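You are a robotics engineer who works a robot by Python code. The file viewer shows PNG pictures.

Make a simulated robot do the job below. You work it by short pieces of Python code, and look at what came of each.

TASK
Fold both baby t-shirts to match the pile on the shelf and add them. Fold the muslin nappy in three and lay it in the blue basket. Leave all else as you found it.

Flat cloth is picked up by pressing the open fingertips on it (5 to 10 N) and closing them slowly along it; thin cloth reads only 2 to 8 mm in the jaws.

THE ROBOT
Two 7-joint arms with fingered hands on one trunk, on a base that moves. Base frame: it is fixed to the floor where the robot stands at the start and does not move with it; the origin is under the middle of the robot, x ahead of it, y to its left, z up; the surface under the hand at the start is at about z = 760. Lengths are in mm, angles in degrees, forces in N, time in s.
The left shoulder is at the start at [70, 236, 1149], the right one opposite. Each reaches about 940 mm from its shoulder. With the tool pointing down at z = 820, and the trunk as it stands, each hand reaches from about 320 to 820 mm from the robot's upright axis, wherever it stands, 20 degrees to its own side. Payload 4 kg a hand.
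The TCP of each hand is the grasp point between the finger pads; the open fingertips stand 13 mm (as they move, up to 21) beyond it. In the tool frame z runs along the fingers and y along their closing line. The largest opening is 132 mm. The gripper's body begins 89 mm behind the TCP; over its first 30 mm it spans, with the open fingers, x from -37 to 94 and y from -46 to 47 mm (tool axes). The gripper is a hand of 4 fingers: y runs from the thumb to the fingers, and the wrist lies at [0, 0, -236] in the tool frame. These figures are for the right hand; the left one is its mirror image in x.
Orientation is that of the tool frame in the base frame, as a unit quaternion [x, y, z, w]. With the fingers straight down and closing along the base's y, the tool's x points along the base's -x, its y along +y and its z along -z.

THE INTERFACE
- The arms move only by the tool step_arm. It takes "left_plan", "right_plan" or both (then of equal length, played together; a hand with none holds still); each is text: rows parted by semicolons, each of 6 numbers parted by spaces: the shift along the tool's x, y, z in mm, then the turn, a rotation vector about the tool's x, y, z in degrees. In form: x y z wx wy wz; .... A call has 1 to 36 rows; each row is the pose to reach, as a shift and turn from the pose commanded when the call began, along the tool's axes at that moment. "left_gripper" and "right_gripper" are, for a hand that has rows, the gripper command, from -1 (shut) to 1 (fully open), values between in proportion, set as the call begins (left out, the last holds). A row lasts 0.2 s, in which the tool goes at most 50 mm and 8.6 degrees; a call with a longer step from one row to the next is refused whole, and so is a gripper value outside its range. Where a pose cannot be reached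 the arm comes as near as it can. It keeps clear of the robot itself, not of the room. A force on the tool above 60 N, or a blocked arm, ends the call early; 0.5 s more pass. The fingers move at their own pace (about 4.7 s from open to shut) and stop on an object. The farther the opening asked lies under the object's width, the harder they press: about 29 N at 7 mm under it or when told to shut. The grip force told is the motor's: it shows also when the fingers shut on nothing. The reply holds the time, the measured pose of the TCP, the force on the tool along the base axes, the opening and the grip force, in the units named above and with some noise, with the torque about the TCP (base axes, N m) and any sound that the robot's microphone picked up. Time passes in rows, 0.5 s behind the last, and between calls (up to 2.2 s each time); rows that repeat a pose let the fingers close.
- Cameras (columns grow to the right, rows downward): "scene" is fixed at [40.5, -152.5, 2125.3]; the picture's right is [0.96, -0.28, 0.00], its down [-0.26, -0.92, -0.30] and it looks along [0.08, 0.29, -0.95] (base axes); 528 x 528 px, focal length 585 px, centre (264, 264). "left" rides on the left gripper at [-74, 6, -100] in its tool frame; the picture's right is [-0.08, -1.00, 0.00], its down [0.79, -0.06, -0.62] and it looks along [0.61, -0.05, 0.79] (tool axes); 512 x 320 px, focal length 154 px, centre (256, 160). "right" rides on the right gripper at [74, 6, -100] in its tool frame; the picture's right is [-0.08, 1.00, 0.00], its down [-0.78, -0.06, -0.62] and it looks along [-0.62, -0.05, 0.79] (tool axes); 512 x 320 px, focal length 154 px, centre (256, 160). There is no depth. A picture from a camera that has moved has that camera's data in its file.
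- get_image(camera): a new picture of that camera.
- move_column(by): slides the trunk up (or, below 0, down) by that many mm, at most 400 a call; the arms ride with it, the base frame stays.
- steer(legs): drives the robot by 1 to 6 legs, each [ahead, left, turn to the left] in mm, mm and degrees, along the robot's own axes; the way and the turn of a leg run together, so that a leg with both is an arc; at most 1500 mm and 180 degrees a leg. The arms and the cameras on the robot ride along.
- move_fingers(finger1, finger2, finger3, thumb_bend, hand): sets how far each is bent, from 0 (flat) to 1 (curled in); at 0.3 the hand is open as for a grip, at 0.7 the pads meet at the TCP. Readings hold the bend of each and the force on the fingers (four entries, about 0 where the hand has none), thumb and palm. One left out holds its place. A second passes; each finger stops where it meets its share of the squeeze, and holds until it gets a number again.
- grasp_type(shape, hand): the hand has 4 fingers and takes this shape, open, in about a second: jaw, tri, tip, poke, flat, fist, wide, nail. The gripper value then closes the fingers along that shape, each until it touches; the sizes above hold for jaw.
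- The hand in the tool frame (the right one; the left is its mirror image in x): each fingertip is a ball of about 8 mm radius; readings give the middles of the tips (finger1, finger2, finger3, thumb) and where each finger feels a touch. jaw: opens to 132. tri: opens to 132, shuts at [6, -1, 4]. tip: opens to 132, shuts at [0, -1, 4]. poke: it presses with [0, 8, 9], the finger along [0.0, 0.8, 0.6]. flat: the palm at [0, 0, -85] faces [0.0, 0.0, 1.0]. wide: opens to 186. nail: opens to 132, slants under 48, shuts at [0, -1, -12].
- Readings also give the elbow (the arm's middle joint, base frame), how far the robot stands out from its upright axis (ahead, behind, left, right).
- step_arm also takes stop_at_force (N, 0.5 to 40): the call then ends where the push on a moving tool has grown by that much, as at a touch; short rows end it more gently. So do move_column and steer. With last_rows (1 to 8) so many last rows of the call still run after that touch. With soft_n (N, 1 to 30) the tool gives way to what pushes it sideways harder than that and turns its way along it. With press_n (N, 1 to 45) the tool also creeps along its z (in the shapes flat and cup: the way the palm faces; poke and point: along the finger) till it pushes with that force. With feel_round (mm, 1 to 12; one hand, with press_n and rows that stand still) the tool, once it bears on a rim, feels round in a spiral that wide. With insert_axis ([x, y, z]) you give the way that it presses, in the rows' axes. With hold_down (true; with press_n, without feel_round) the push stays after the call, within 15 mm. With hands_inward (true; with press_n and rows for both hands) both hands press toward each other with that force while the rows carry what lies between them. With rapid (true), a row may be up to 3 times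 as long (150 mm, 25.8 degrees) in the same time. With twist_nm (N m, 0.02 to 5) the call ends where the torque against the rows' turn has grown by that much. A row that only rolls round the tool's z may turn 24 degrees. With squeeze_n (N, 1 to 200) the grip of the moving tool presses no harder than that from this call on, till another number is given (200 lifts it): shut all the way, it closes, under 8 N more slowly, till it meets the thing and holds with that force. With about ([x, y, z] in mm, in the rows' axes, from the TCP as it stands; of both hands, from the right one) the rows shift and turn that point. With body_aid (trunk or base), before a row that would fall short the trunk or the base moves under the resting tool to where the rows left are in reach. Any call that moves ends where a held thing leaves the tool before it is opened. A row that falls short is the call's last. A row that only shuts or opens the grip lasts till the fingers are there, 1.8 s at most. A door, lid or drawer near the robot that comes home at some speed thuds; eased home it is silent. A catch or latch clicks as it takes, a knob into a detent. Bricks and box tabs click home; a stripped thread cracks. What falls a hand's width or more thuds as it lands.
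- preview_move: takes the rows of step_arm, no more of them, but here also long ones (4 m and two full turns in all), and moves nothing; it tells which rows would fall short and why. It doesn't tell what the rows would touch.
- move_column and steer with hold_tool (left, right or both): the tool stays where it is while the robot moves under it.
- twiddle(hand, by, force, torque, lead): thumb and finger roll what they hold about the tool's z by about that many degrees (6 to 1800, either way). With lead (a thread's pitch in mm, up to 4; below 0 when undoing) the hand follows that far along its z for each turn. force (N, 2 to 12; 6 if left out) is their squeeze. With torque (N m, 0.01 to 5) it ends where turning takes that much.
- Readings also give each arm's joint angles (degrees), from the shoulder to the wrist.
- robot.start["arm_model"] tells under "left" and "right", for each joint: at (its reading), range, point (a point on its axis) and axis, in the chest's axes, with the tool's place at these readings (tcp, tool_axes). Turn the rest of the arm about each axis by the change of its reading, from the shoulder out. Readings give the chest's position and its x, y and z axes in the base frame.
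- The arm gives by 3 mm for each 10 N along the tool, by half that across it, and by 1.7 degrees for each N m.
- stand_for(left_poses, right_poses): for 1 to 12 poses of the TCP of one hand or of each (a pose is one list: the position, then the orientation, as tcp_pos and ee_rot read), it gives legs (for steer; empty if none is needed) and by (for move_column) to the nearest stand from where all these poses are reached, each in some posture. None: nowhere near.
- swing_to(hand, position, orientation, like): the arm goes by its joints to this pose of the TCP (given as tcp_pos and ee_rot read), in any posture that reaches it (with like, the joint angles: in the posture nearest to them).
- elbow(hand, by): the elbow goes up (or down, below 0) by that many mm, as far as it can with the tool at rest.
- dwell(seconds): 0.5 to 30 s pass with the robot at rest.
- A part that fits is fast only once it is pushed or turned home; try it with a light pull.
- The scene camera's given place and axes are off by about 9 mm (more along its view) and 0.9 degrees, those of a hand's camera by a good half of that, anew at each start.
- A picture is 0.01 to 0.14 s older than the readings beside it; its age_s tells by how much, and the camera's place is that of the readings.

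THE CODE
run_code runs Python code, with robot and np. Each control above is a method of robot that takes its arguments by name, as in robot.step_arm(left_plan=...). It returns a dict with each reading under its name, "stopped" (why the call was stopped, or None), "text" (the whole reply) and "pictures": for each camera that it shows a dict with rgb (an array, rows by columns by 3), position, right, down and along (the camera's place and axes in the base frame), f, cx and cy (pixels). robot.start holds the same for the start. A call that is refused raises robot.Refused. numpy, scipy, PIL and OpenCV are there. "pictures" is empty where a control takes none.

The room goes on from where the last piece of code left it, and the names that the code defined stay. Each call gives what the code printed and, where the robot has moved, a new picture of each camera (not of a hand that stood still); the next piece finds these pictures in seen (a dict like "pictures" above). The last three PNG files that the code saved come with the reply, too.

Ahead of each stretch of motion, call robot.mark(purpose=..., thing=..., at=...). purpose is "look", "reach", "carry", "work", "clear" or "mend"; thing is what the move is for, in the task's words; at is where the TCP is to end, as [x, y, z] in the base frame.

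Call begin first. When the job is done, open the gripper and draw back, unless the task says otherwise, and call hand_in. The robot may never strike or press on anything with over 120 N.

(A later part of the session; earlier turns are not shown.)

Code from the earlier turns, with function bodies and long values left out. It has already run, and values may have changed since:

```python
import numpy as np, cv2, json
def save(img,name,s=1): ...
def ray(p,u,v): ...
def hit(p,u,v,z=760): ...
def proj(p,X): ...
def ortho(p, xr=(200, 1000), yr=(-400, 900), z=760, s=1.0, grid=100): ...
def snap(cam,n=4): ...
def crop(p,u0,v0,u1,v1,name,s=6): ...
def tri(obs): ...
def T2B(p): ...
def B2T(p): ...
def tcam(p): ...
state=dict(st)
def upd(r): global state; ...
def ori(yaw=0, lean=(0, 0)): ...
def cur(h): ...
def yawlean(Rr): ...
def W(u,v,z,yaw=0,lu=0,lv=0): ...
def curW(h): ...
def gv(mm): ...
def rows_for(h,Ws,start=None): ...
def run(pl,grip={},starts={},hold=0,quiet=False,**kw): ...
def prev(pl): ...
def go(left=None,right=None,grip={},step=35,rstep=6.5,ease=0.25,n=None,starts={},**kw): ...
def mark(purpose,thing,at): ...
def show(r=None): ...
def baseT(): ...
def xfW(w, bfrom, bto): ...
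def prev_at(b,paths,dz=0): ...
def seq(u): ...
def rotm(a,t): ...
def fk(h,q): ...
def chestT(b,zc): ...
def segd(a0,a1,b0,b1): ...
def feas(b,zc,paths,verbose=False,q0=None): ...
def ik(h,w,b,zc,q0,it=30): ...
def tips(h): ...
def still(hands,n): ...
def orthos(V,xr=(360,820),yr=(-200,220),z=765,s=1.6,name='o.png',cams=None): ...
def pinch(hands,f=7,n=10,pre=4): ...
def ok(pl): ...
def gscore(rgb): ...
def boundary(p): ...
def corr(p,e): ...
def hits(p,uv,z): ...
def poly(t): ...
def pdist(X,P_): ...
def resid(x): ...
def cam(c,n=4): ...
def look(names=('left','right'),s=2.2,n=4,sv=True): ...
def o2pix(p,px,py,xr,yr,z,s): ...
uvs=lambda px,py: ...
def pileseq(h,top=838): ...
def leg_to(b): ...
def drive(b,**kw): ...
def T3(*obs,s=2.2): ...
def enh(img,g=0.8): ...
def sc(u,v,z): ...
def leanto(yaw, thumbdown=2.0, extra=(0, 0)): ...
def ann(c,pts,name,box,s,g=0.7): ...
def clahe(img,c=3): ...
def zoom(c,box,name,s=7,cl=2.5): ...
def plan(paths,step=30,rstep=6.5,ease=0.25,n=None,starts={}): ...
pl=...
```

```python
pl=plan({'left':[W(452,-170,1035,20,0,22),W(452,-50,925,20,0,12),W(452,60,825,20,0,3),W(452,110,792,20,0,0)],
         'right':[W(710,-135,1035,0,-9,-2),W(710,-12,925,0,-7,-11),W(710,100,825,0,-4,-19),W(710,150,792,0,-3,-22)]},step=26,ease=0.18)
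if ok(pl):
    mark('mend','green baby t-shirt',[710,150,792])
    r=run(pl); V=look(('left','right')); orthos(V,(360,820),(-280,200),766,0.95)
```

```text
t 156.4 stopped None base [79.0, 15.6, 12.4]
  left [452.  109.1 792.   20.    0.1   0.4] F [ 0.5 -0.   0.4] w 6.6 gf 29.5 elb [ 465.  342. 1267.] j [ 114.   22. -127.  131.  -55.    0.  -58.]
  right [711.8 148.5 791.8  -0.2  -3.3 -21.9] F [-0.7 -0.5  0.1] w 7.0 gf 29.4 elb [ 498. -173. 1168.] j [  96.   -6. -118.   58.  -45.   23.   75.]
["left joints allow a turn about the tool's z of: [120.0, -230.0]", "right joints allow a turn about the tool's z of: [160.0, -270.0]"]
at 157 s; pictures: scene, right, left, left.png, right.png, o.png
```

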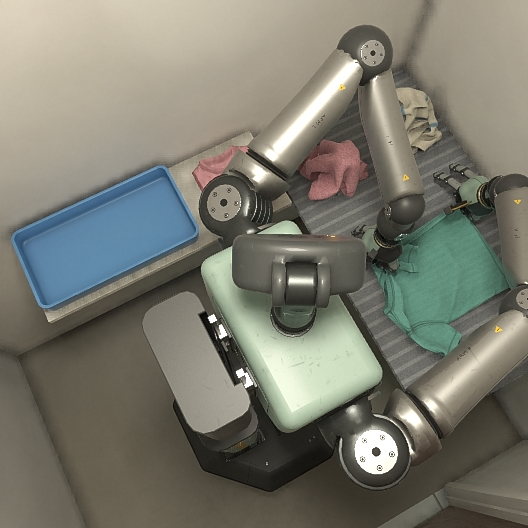

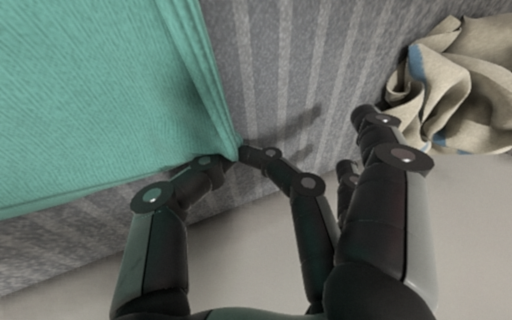

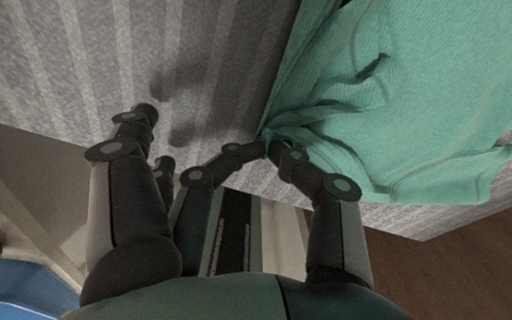

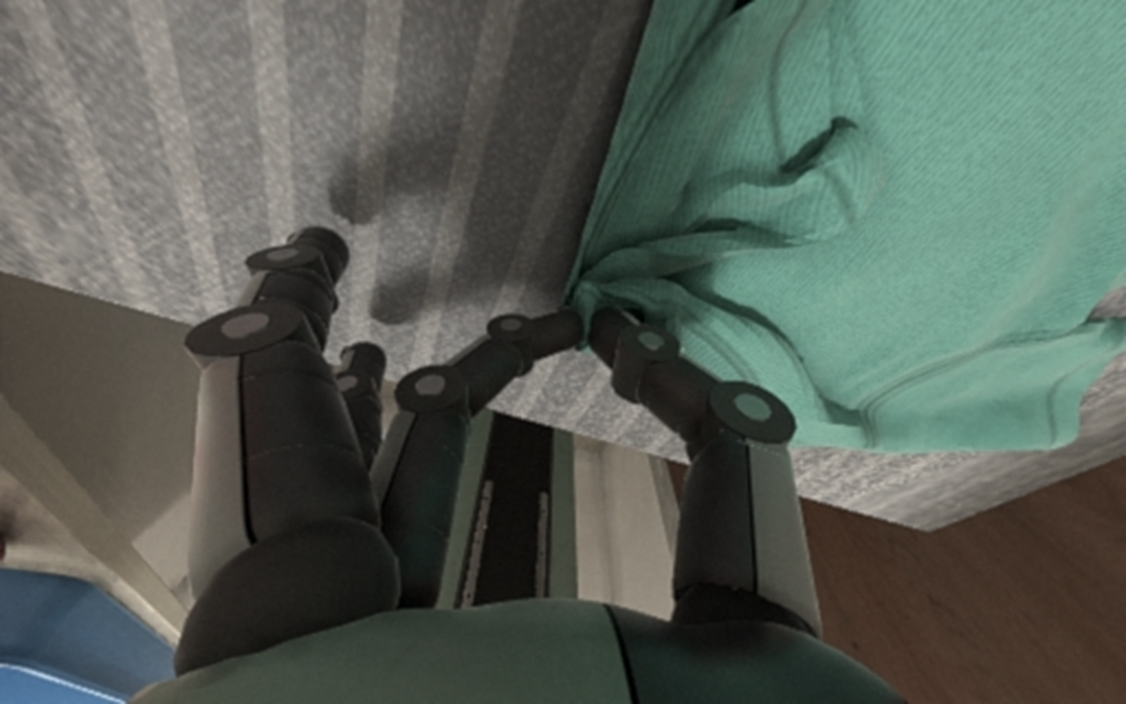

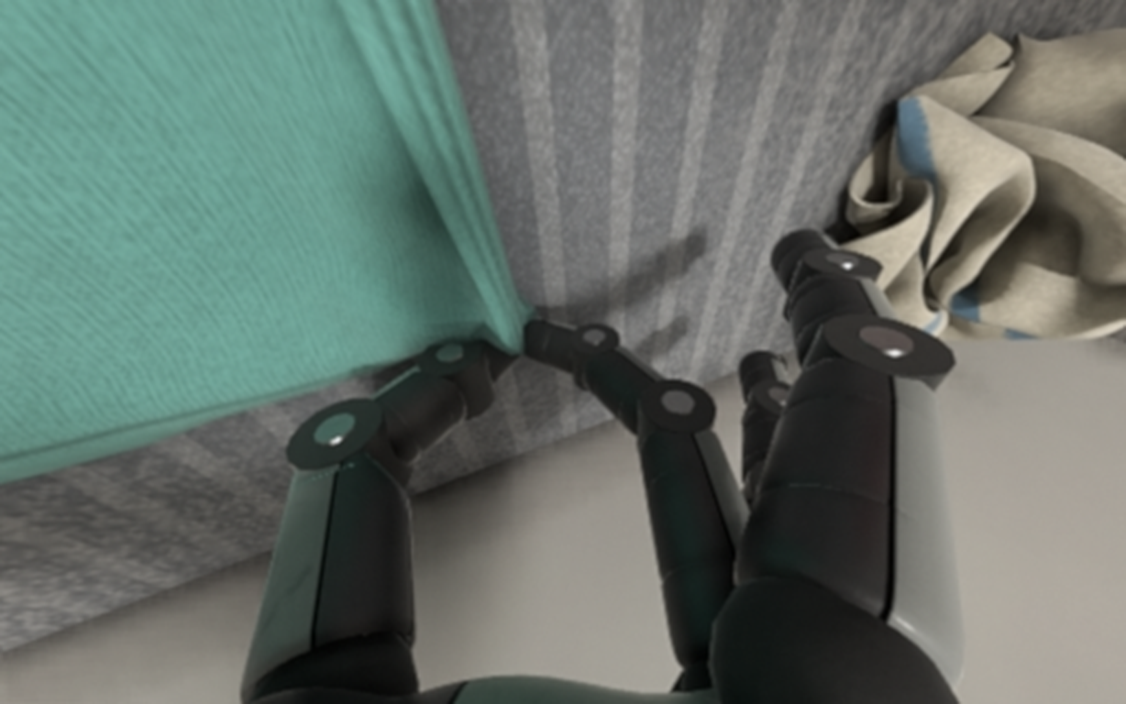

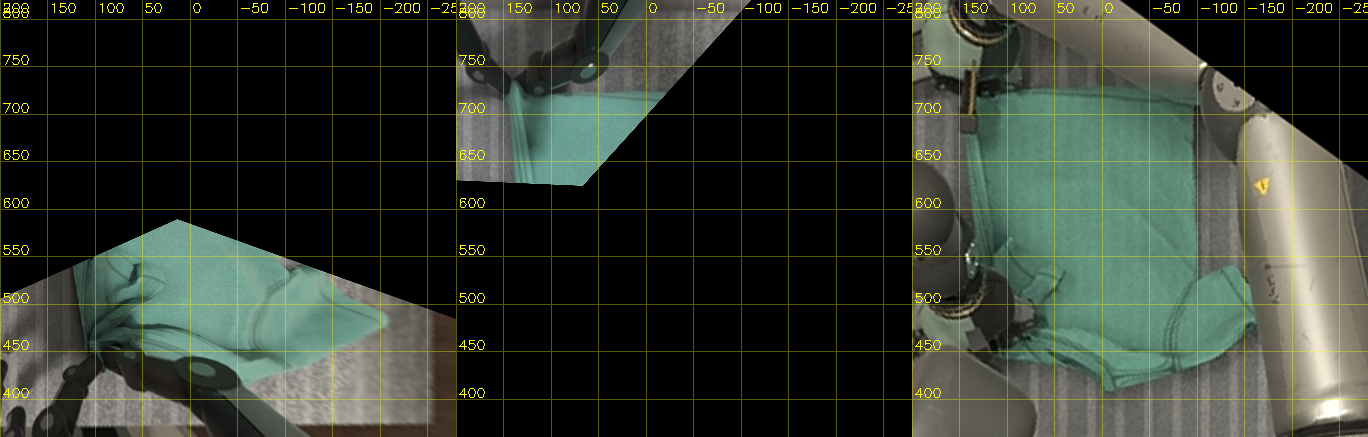

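```python
a=curW('left')
pl=plan({'left':[W(452,112,815,20,0,1),W(470,135,865,30,0,6)]},step=20)
pl={'left':np.vstack([[a]*3,pl['left']])}
mark('mend','green baby t-shirt',[470,135,865])
r=run(pl,grip={'left':36}); V=look(('left',)); orthos(V,(360,780),(-220,200),768,1.6,cams=('left','scene'))
```

```text
t 160.2 stopped None base [79.0, 15.6, 12.4]
  left [469.8 134.7 865.1  30.   -0.3   5.6] F [-0.2 -0.1  0. ] w 36.5 gf 0.1 elb [ 411.  415. 1303.] j [ 124.   35. -124.  135.  -56.   10.  -55.]
  right [711.7 148.9 791.6  -0.2  -3.3 -21.9] F [0.3 0.  0.2] w 6.7 gf 29.2 elb [ 498. -172. 1168.] j [  96.   -6. -118.   58.  -45.   23.   75.]
["left joints allow a turn about the tool's z of: [120.0, -230.0]"]
at 160 s; pictures: scene, left, left.png, o.png
```

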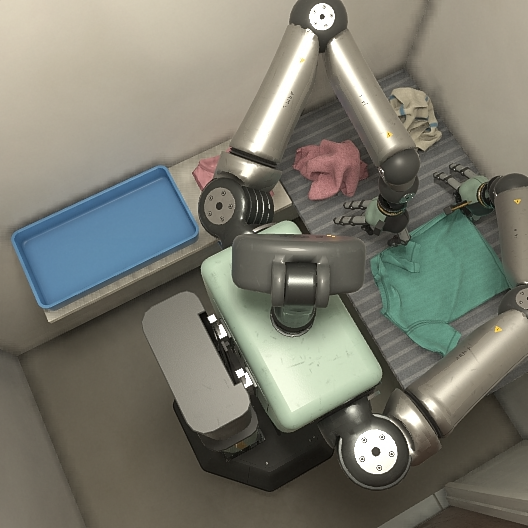

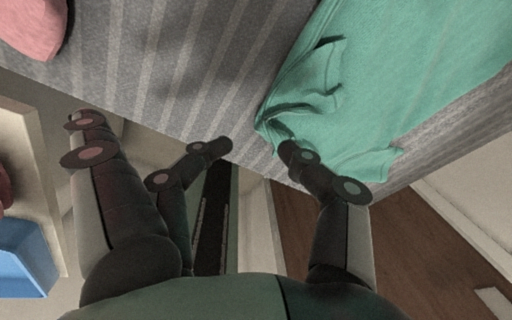

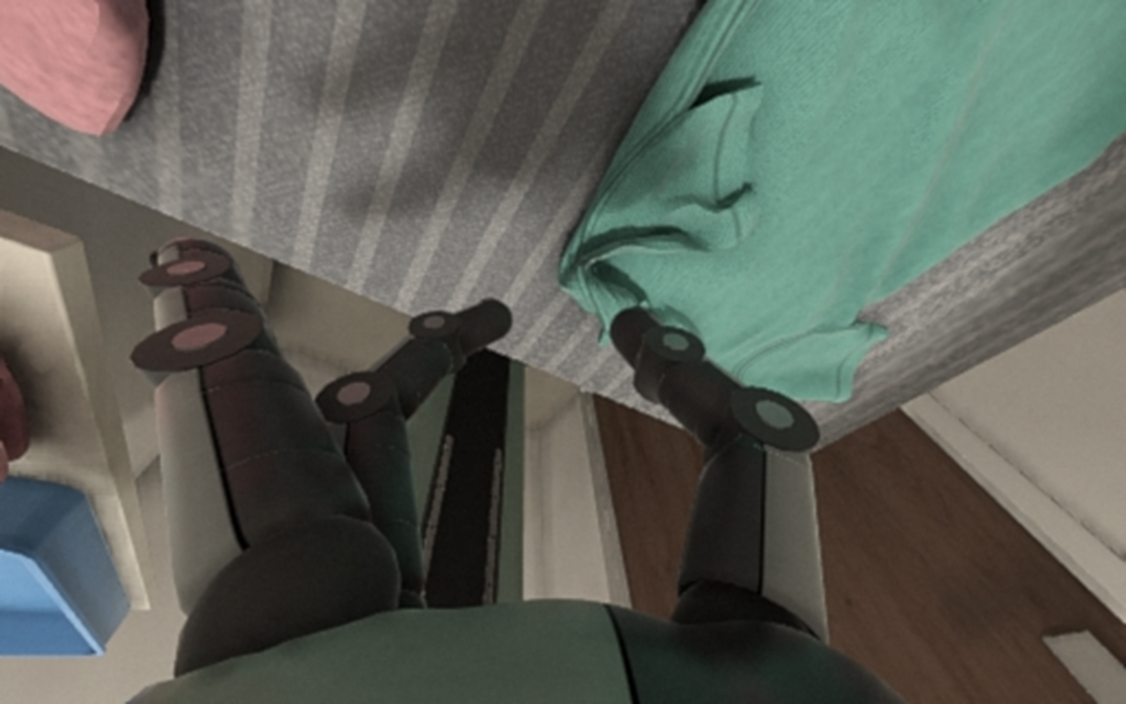

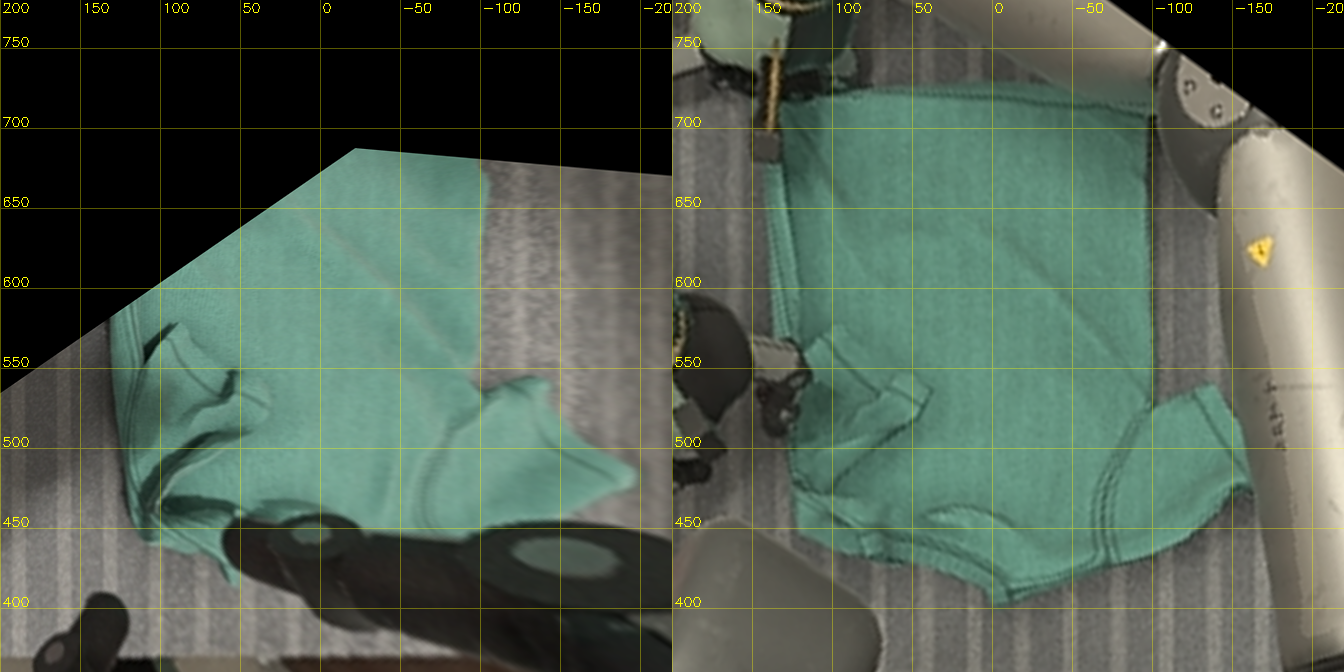

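```python
V=look(sv=False,n=10)
zoom('left',(240,10,370,160),'c1.png',7.5,1.5)
save(clahe(ortho(V['scene'],(400,620),(-20,170),768,5,0),2),'c2.png')
```

```text
at 160 s; pictures: c1.png, c2.png
```

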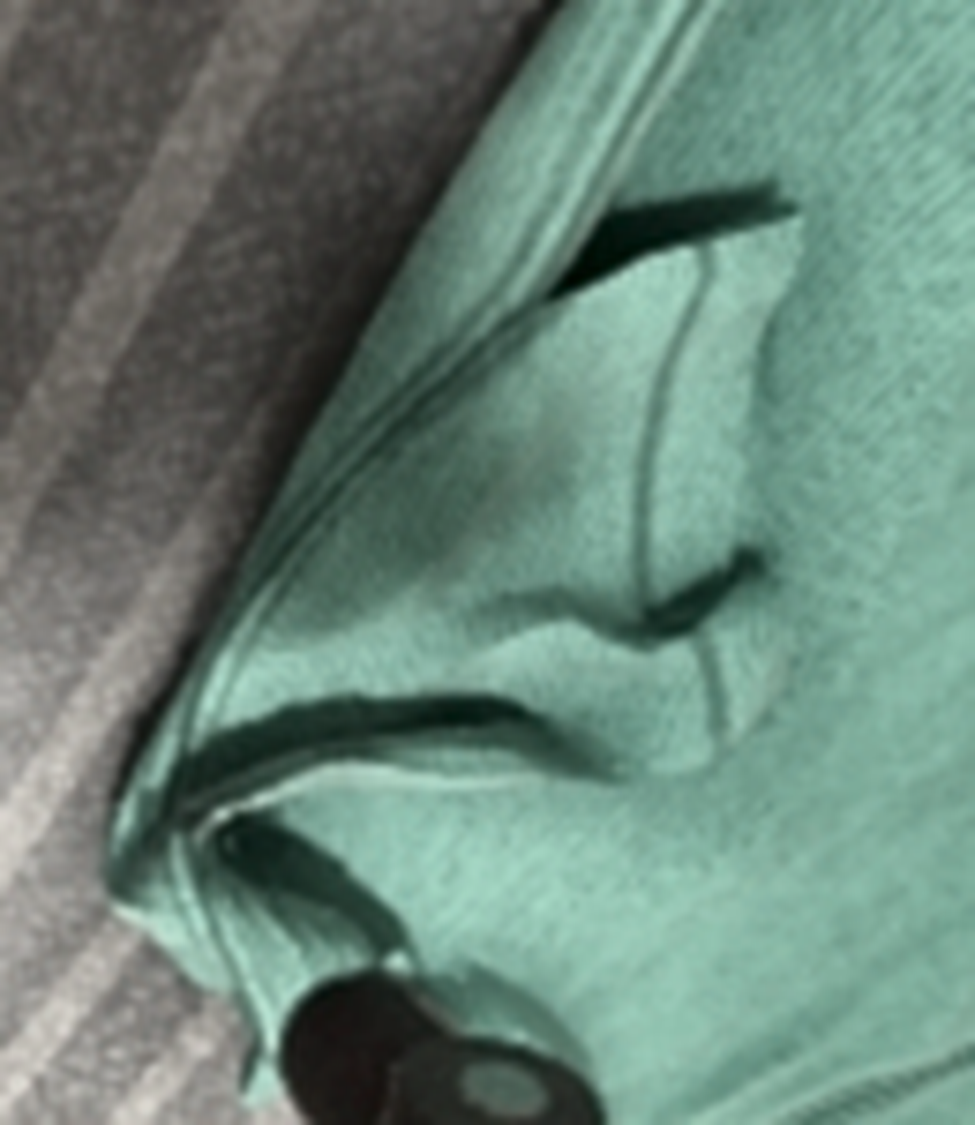

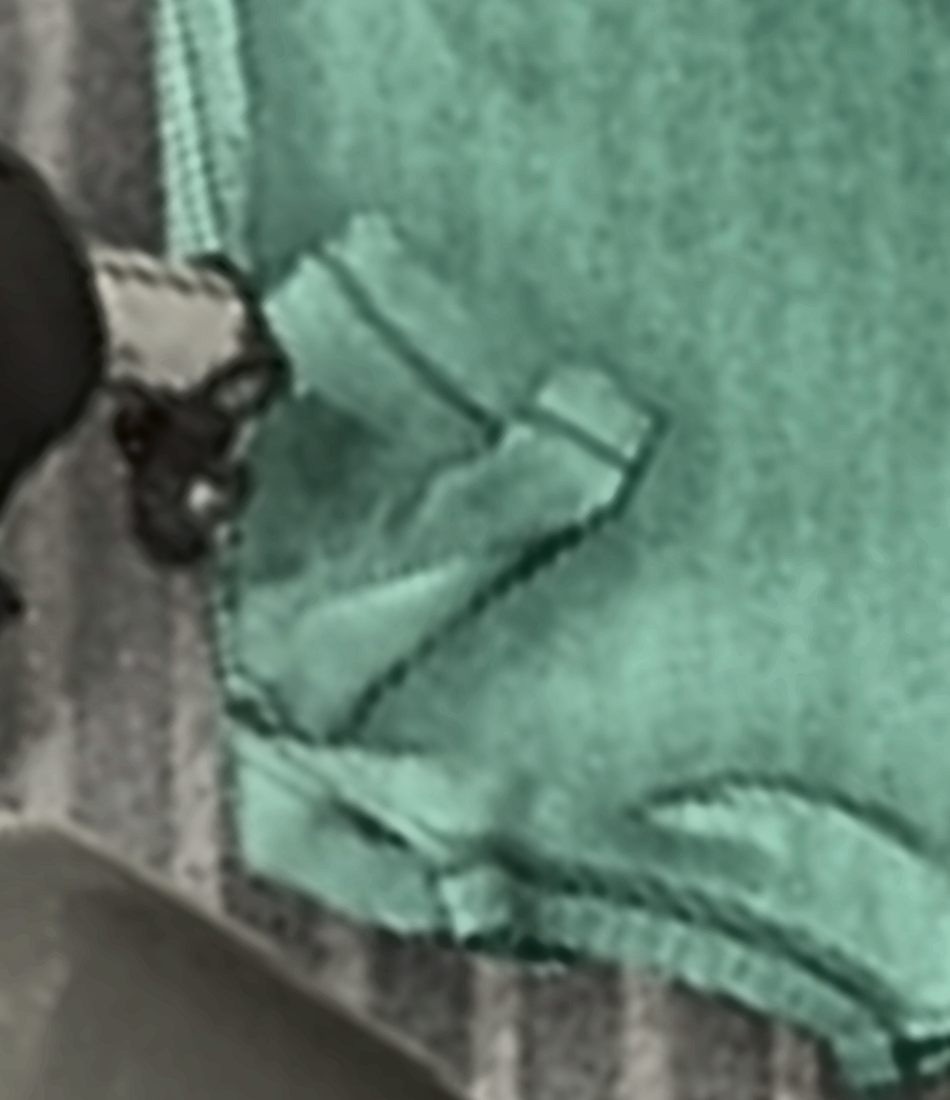

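```python
def zp(c,box,s): return lambda x,y:(V[c],box[0]+x/s,box[1]+y/s)
def op(c,xr,yr,z,s): return lambda x,y:(V[c],*o2pix(V[c],x,y,xr,yr,z,s))
a=zp('left',(240,10),7.5); b=op('scene',(400,620),(-20,170),768,5)
print('cuff lower corner',tri([a(803,213),b(375,213)]))
print('cuff line at underarm',tri([a(705,250),b(320,258)]))
print('cuff line in valley',tri([a(645,605),b(500,435)]))
print('cuff line on pleat',tri([a(703,640),b(528,410)]))
print('cuff line top edge',tri([a(722,750),b(630,468)]))
print('ridge',tri([a(335,762),b(395,665)]))
print('collar tip',tri([a(248,1100),b(460,935)]))
```

```text
cuff lower corner (array([574.7,  92.9, 777.7]), [1.4, 1.4])
cuff line at underarm (array([563.9, 102.8, 782.4]), [1.5, 1.5])
cuff line in valley (array([531.8,  68.5, 773.8]), [1.2, 1.2])
cuff line on pleat (array([533.4,  61.6, 782.5]), [1.1, 1.1])
cuff line top edge (array([523.3,  41.7, 779.8]), [1.5, 1.5])
ridge (array([485.6,  90.8, 770.4]), [0.5, 0.5])
collar tip (array([427.2,  72.1, 791.7]), [2.5, 2.5])
at 160 s; pictures: none, as the robot has not moved
```

```python
pl=plan({'left':[W(505,85,845,90,0,3),W(523,58,800,133,0,0),W(523,58,779.5,135,0,0)]},step=22,rstep=7.5,ease=0.15)
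if ok(pl):
    mark('mend','green baby t-shirt',[523,58,779])
    r=run(pl,grip={'left':36}); V=look(('left',)); save(V['left']['rgb'],'before.png',2.2)
    r=upd(robot.step_arm(**still(['left'],8),left_gripper=-1)); show(); print(state['left_fingertips']); V=look(('left',))
```

```text
t 164.5 stopped None base [79.0, 15.6, 12.4]
  left [523.1  57.7 779.3 134.7   0.3   0.1] F [-0.2 -0.5  0.3] w 36.5 gf 0.0 elb [ 487.  307. 1226.] j [ 106.   16. -119.  113.  -62.    5.   48.]
  right [711.6 148.8 791.7  -0.2  -3.3 -21.9] F [0.  0.5 0.1] w 6.7 gf 29.2 elb [ 498. -172. 1169.] j [  96.   -6. -118.   58.  -45.   23.   75.]
["left joints allow a turn about the tool's z of: [230.0, -130.0]"]
t 168.0 stopped None base [79.0, 15.6, 12.4]
  left [523.2  57.7 779.5 134.7   0.4   0.2] F [-0.1 -0.3  0.7] w 0.0 gf 28.8 elb [ 487.  308. 1226.] j [ 106.   16. -119.  113.  -62.    5.   48.]
  right [711.7 148.8 791.7  -0.2  -3.3 -21.9] F [ 0.2  0.4 -0.1] w 6.7 gf 29.2 elb [ 498. -172. 1169.] j [  96.   -6. -118.   58.  -45.   23.   75.]
["left joints allow a turn about the tool's z of: [230.0, -130.0]"]
[[-23.7, 77.2, 3.8], [0.3, 9.3, 6.0], [22.9, 82.2, 2.0], [0.1, -8.8, 5.1]]
at 168 s; pictures: scene, left, before.png, left.png
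```

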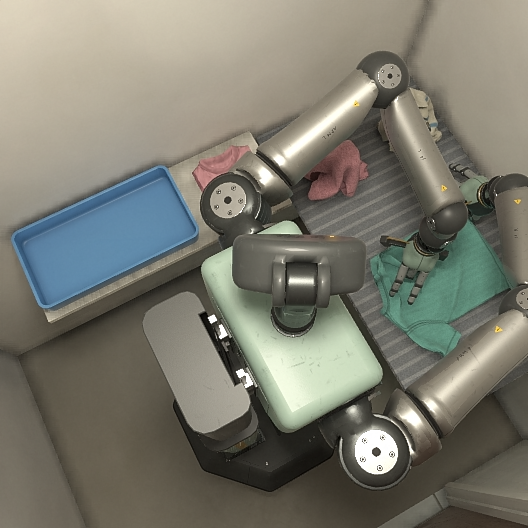

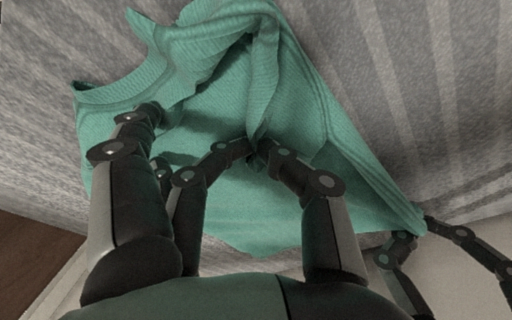

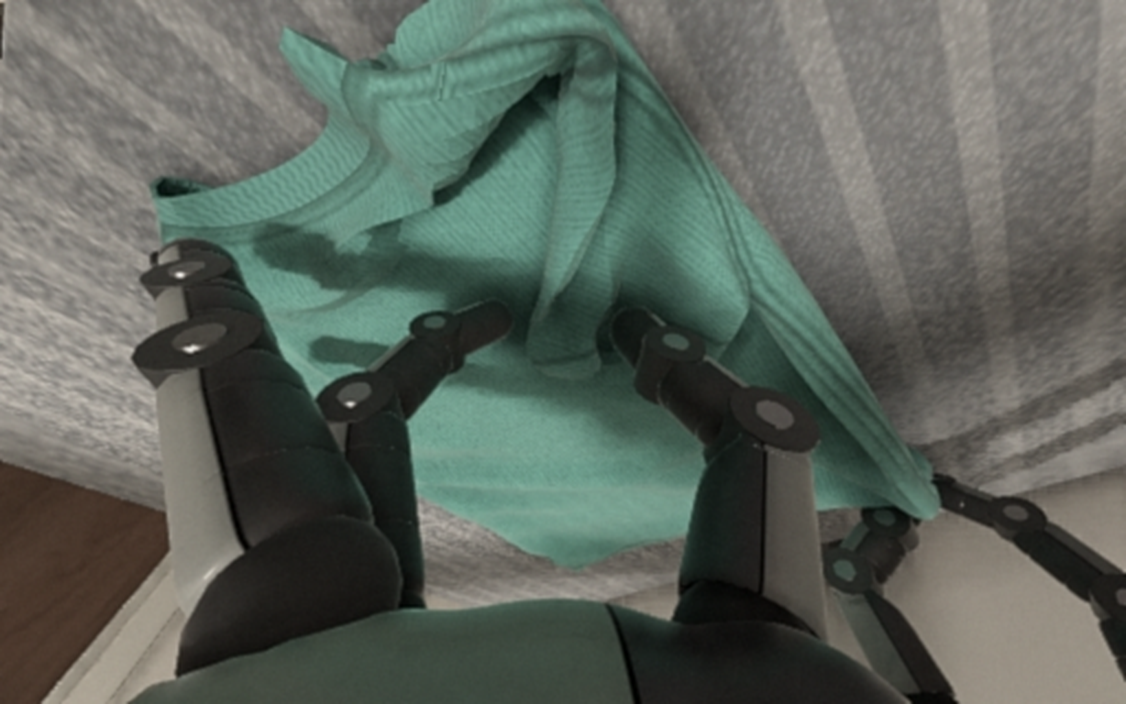

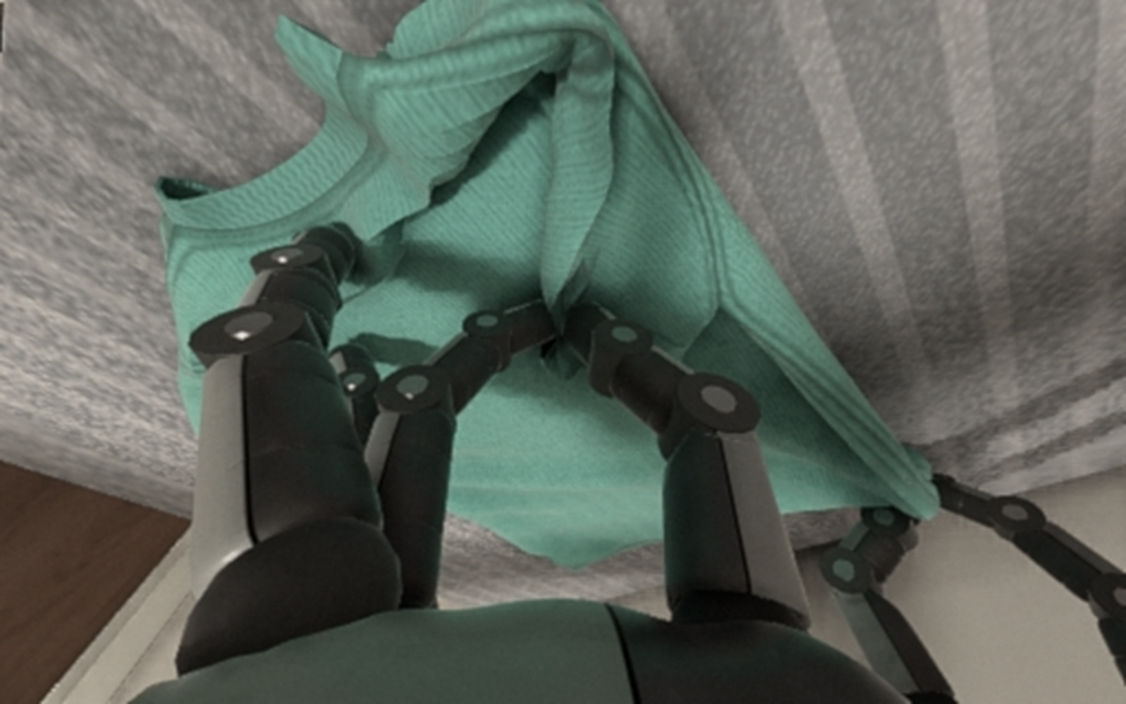

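```python
pl=plan({'left':[W(515,68,815,132,0,0),W(490,125,850,120,0,0)]},step=15)
mark('mend','green baby t-shirt',[490,125,850])
r=run(pl); V=look(('left',)); print(state['left_fingertips'])
```

```text
t 170.4 stopped None base [79.0, 15.6, 12.4]
  left [488.6 125.3 849.1 120.4  -0.3  -0.1] F [ 0.2  0.1 -0.1] w 0.0 gf 28.8 elb [ 445.  382. 1277.] j [ 116.   30. -118.  128.  -65.    9.   36.]
  right [711.8 149.2 791.5  -0.2  -3.3 -21.8] F [-0.1  0.4  0.2] w 6.7 gf 29.3 elb [ 498. -172. 1169.] j [  96.   -6. -118.   58.  -45.   23.   75.]
["left joints allow a turn about the tool's z of: [210.0, -140.0]"]
[[-23.7, 77.2, 3.8], [0.6, 8.1, 6.4], [22.9, 82.2, 2.0], [0.1, -8.8, 5.1]]
at 170 s; pictures: scene, left, left.png
```

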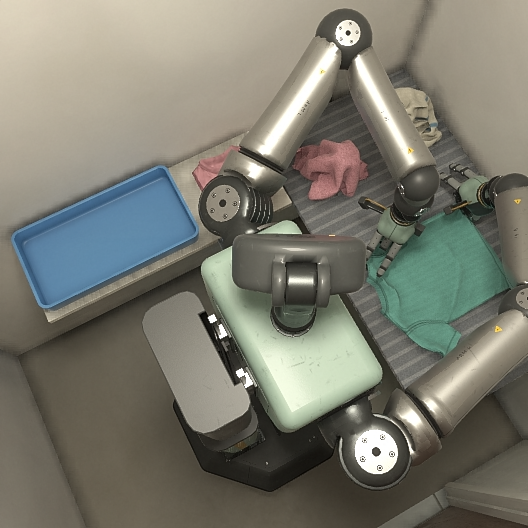

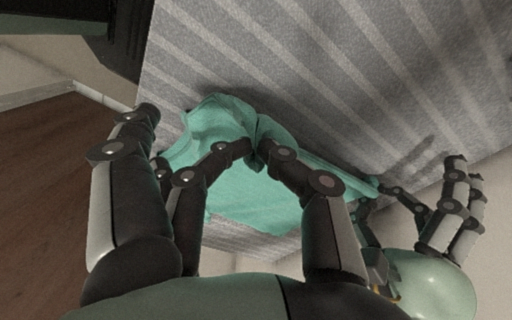

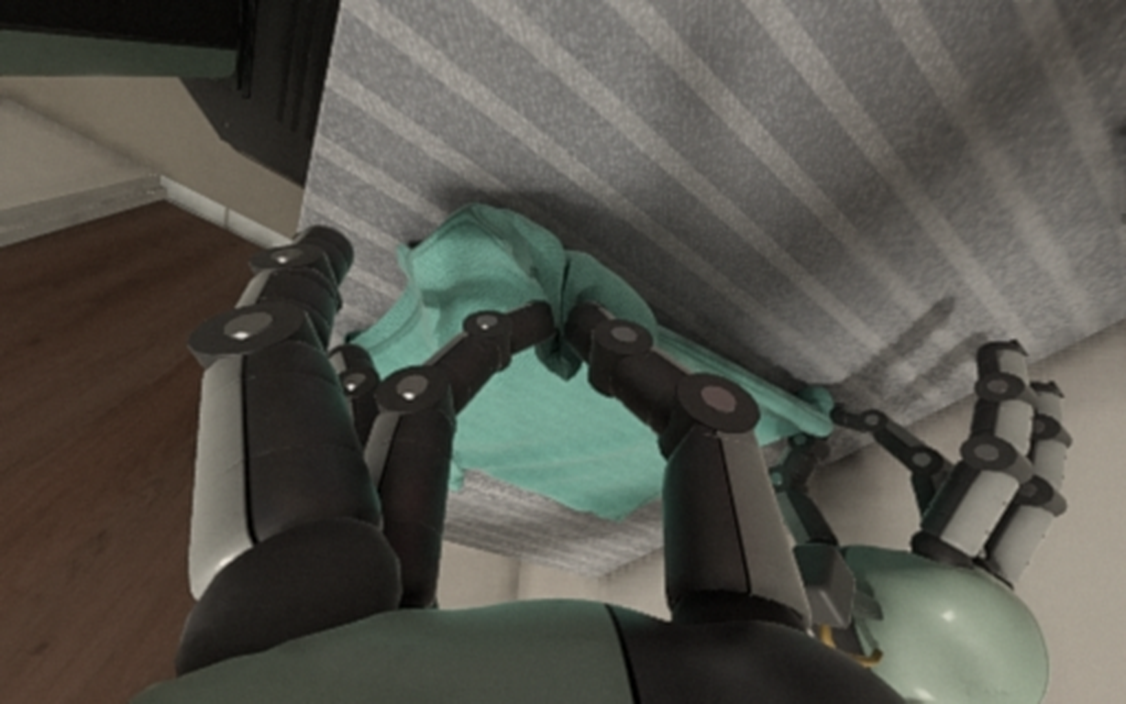

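```python
pl=plan({'left':[W(468,190,840,112,0,-6),W(455,240,792,105,0,-10)],'right':[W(716,158,794,0,-3,-23),W(720,168,790,0,-3,-24)]},step=14)
print(feas(baseT(),1148.5,{h:[p[-1]] for h,p in pl.items()},True))
if ok(pl):
    mark('mend','green baby t-shirt',[455,240,792])
    r=run(pl); V=look(('left','right')); orthos(V,(360,780),(-220,300),766,1.3,cams=('left','scene'))
```

```text
0 left [ 114.   37. -130.  132.  -69.   -2.   13.] err 0.0 0.0 marg 12.0 j 4 elb [ 423.  423. 1249.] wr [ 455.  199. 1025.]
0 right [  91.  -11. -114.   45.  -49.   26.   67.] err 0.0 0.0 marg 12.0 j 2 elb [ 485. -144. 1142.] wr [ 708.   72. 1006.]
   arm dist 268
(np.float64(0.0), 12, 268)
t 173.7 stopped None base [79.0, 15.6, 12.4]
  left [457.  239.7 793.1 104.9  -0.3  -9.9] F [ 5.5 -2.5  0.6] w 0.0 gf 29.7 elb [ 430.  423. 1253.] j [ 114.   37. -130.  134.  -68.   -3.   15.]
  right [717.9 169.  789.5  -0.3  -2.9 -23.8] F [-4.8  2.1 -0.1] w 6.7 gf 28.8 elb [ 495. -155. 1158.] j [  94.   -9. -118.   52.  -44.   26.   74.]
["left joints allow a turn about the tool's z of: [190.0, -150.0]", "right joints allow a turn about the tool's z of: [160.0, -270.0]"]
at 174 s; pictures: scene, right, left, left.png, right.png, o.png
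```

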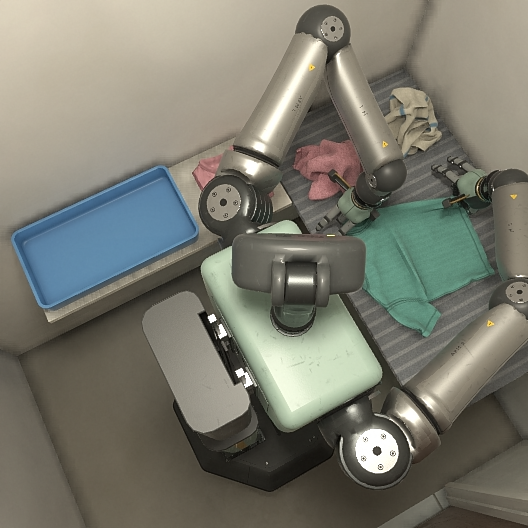

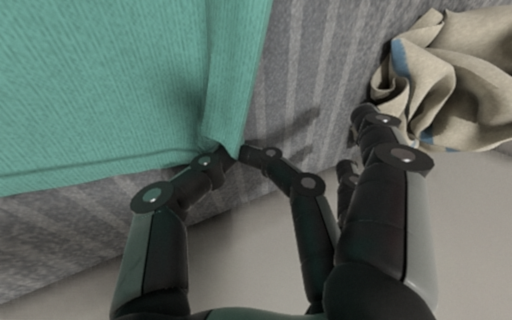

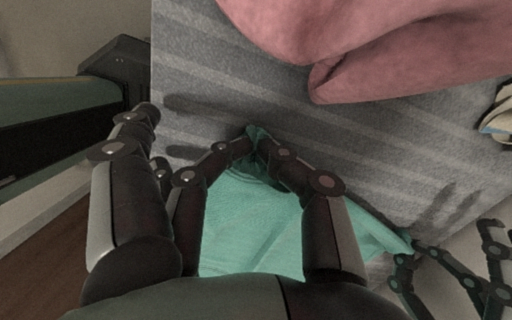

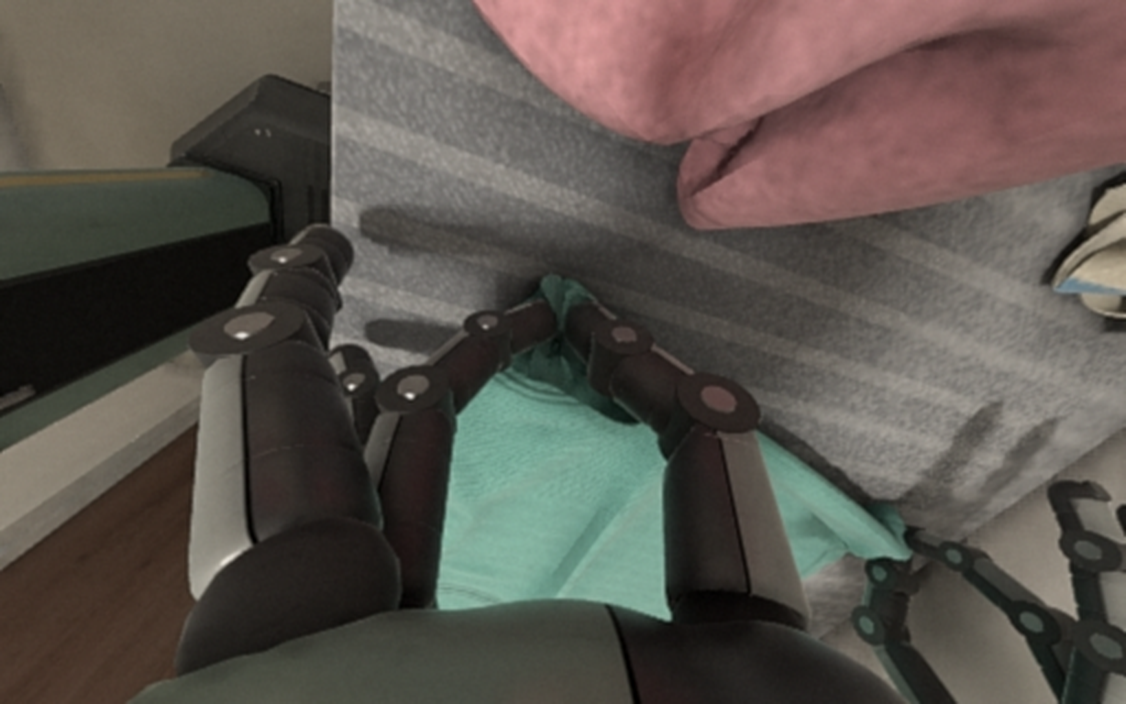

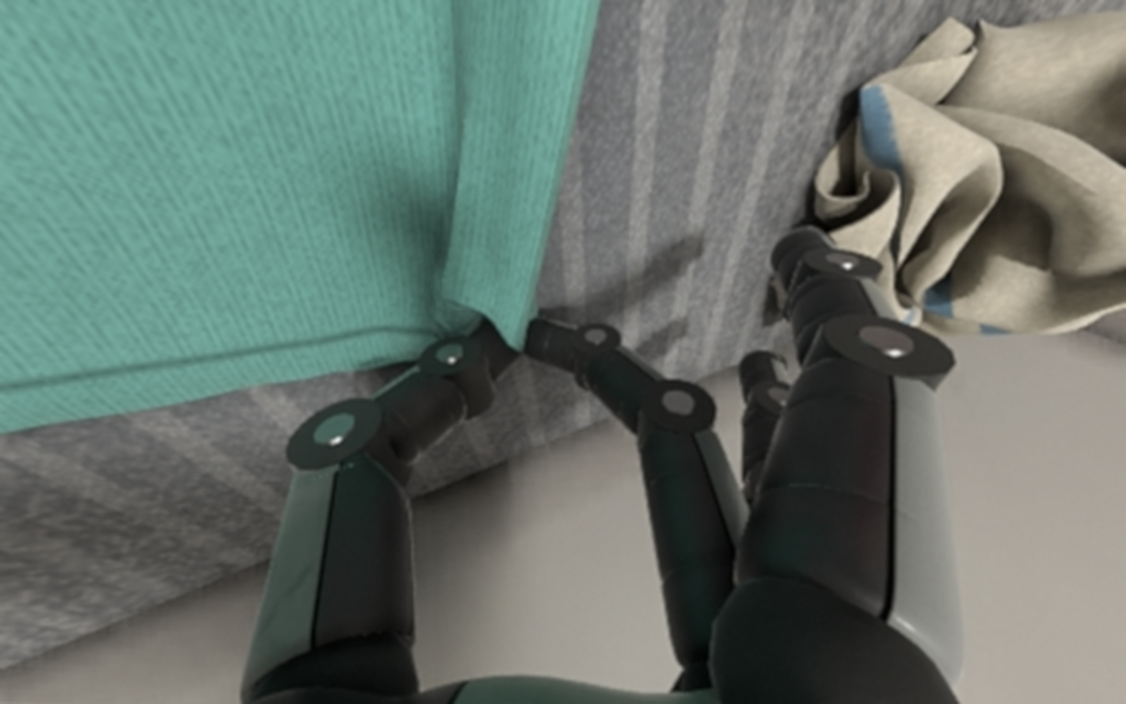

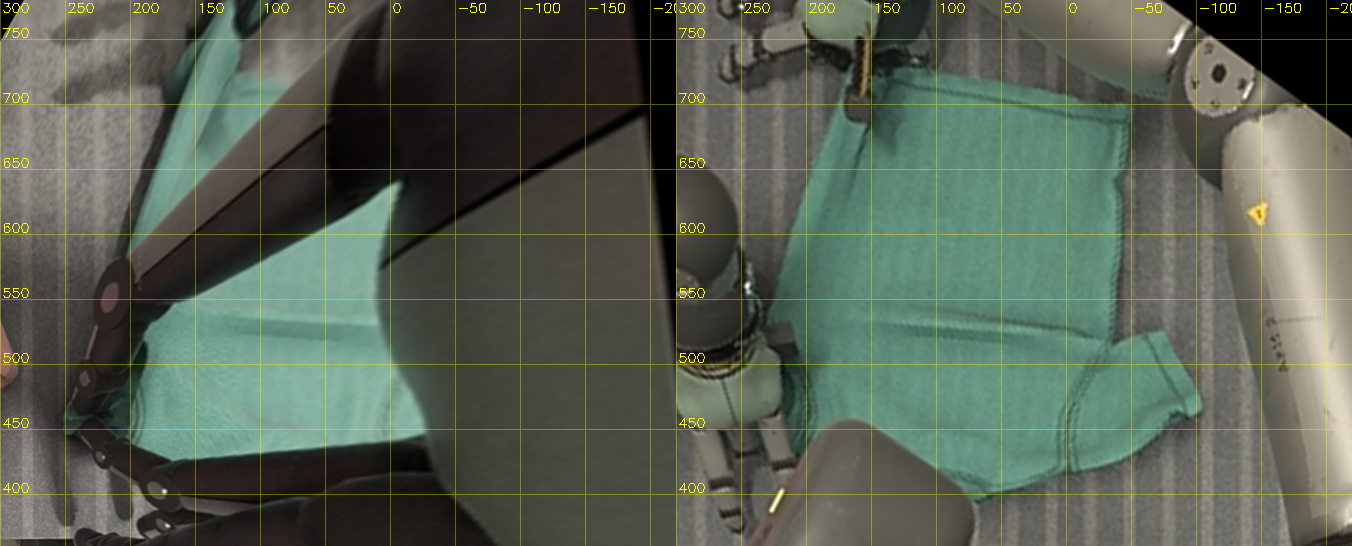

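```python
mark('clear','green baby t-shirt',[480,60,870])
go([W(466,238,790,105,0,-10)],[W(716,170,789,0,-3,-24)],n=2,quiet=True)
a,b=curW('left'),curW('right')
pl=plan({'left':[W(466,236,820,103,0,-9),W(470,170,870,95,0,-2),W(475,20,875,80,0,8)],'right':[W(716,166,815,0,-3,-23),W(710,110,865,10,-3,-15),W(695,-20,870,40,-2,-4)]},step=28)
pl={'left':np.vstack([[a]*3,pl['left']]),'right':np.vstack([[b]*3,pl['right']])}
if ok(pl):
    r=run(pl,grip={'left':36,'right':36}); V=look(('left','right')); orthos(V,(360,780),(-150,300),765,1.0)
    save(ortho(V['scene'],(360,780),(-150,300),765,2.6,50),'right.png')
```

```text
t 179.5 stopped None base [79.0, 15.6, 12.4]
  left [475.8  20.5 873.9  80.4   0.1   8. ] F [-0.4  0.2  0.2] w 36.6 gf 0.0 elb [ 459.  330. 1290.] j [ 117.   20. -112.  126.  -58.   12.    5.]
  right [695.8 -21.9 870.1  40.   -2.3  -4. ] F [0.3 0.3 0.1] w 37.1 gf 0.0 elb [ 480. -242. 1277.] j [ 115.    5. -127.   79.  -55.   29.   36.]
["left joints allow a turn about the tool's z of: [180.0, -170.0]", "right joints allow a turn about the tool's z of: [150.0, -220.0]"]
at 180 s; pictures: scene, right, left, left.png, o.png, right.png
```

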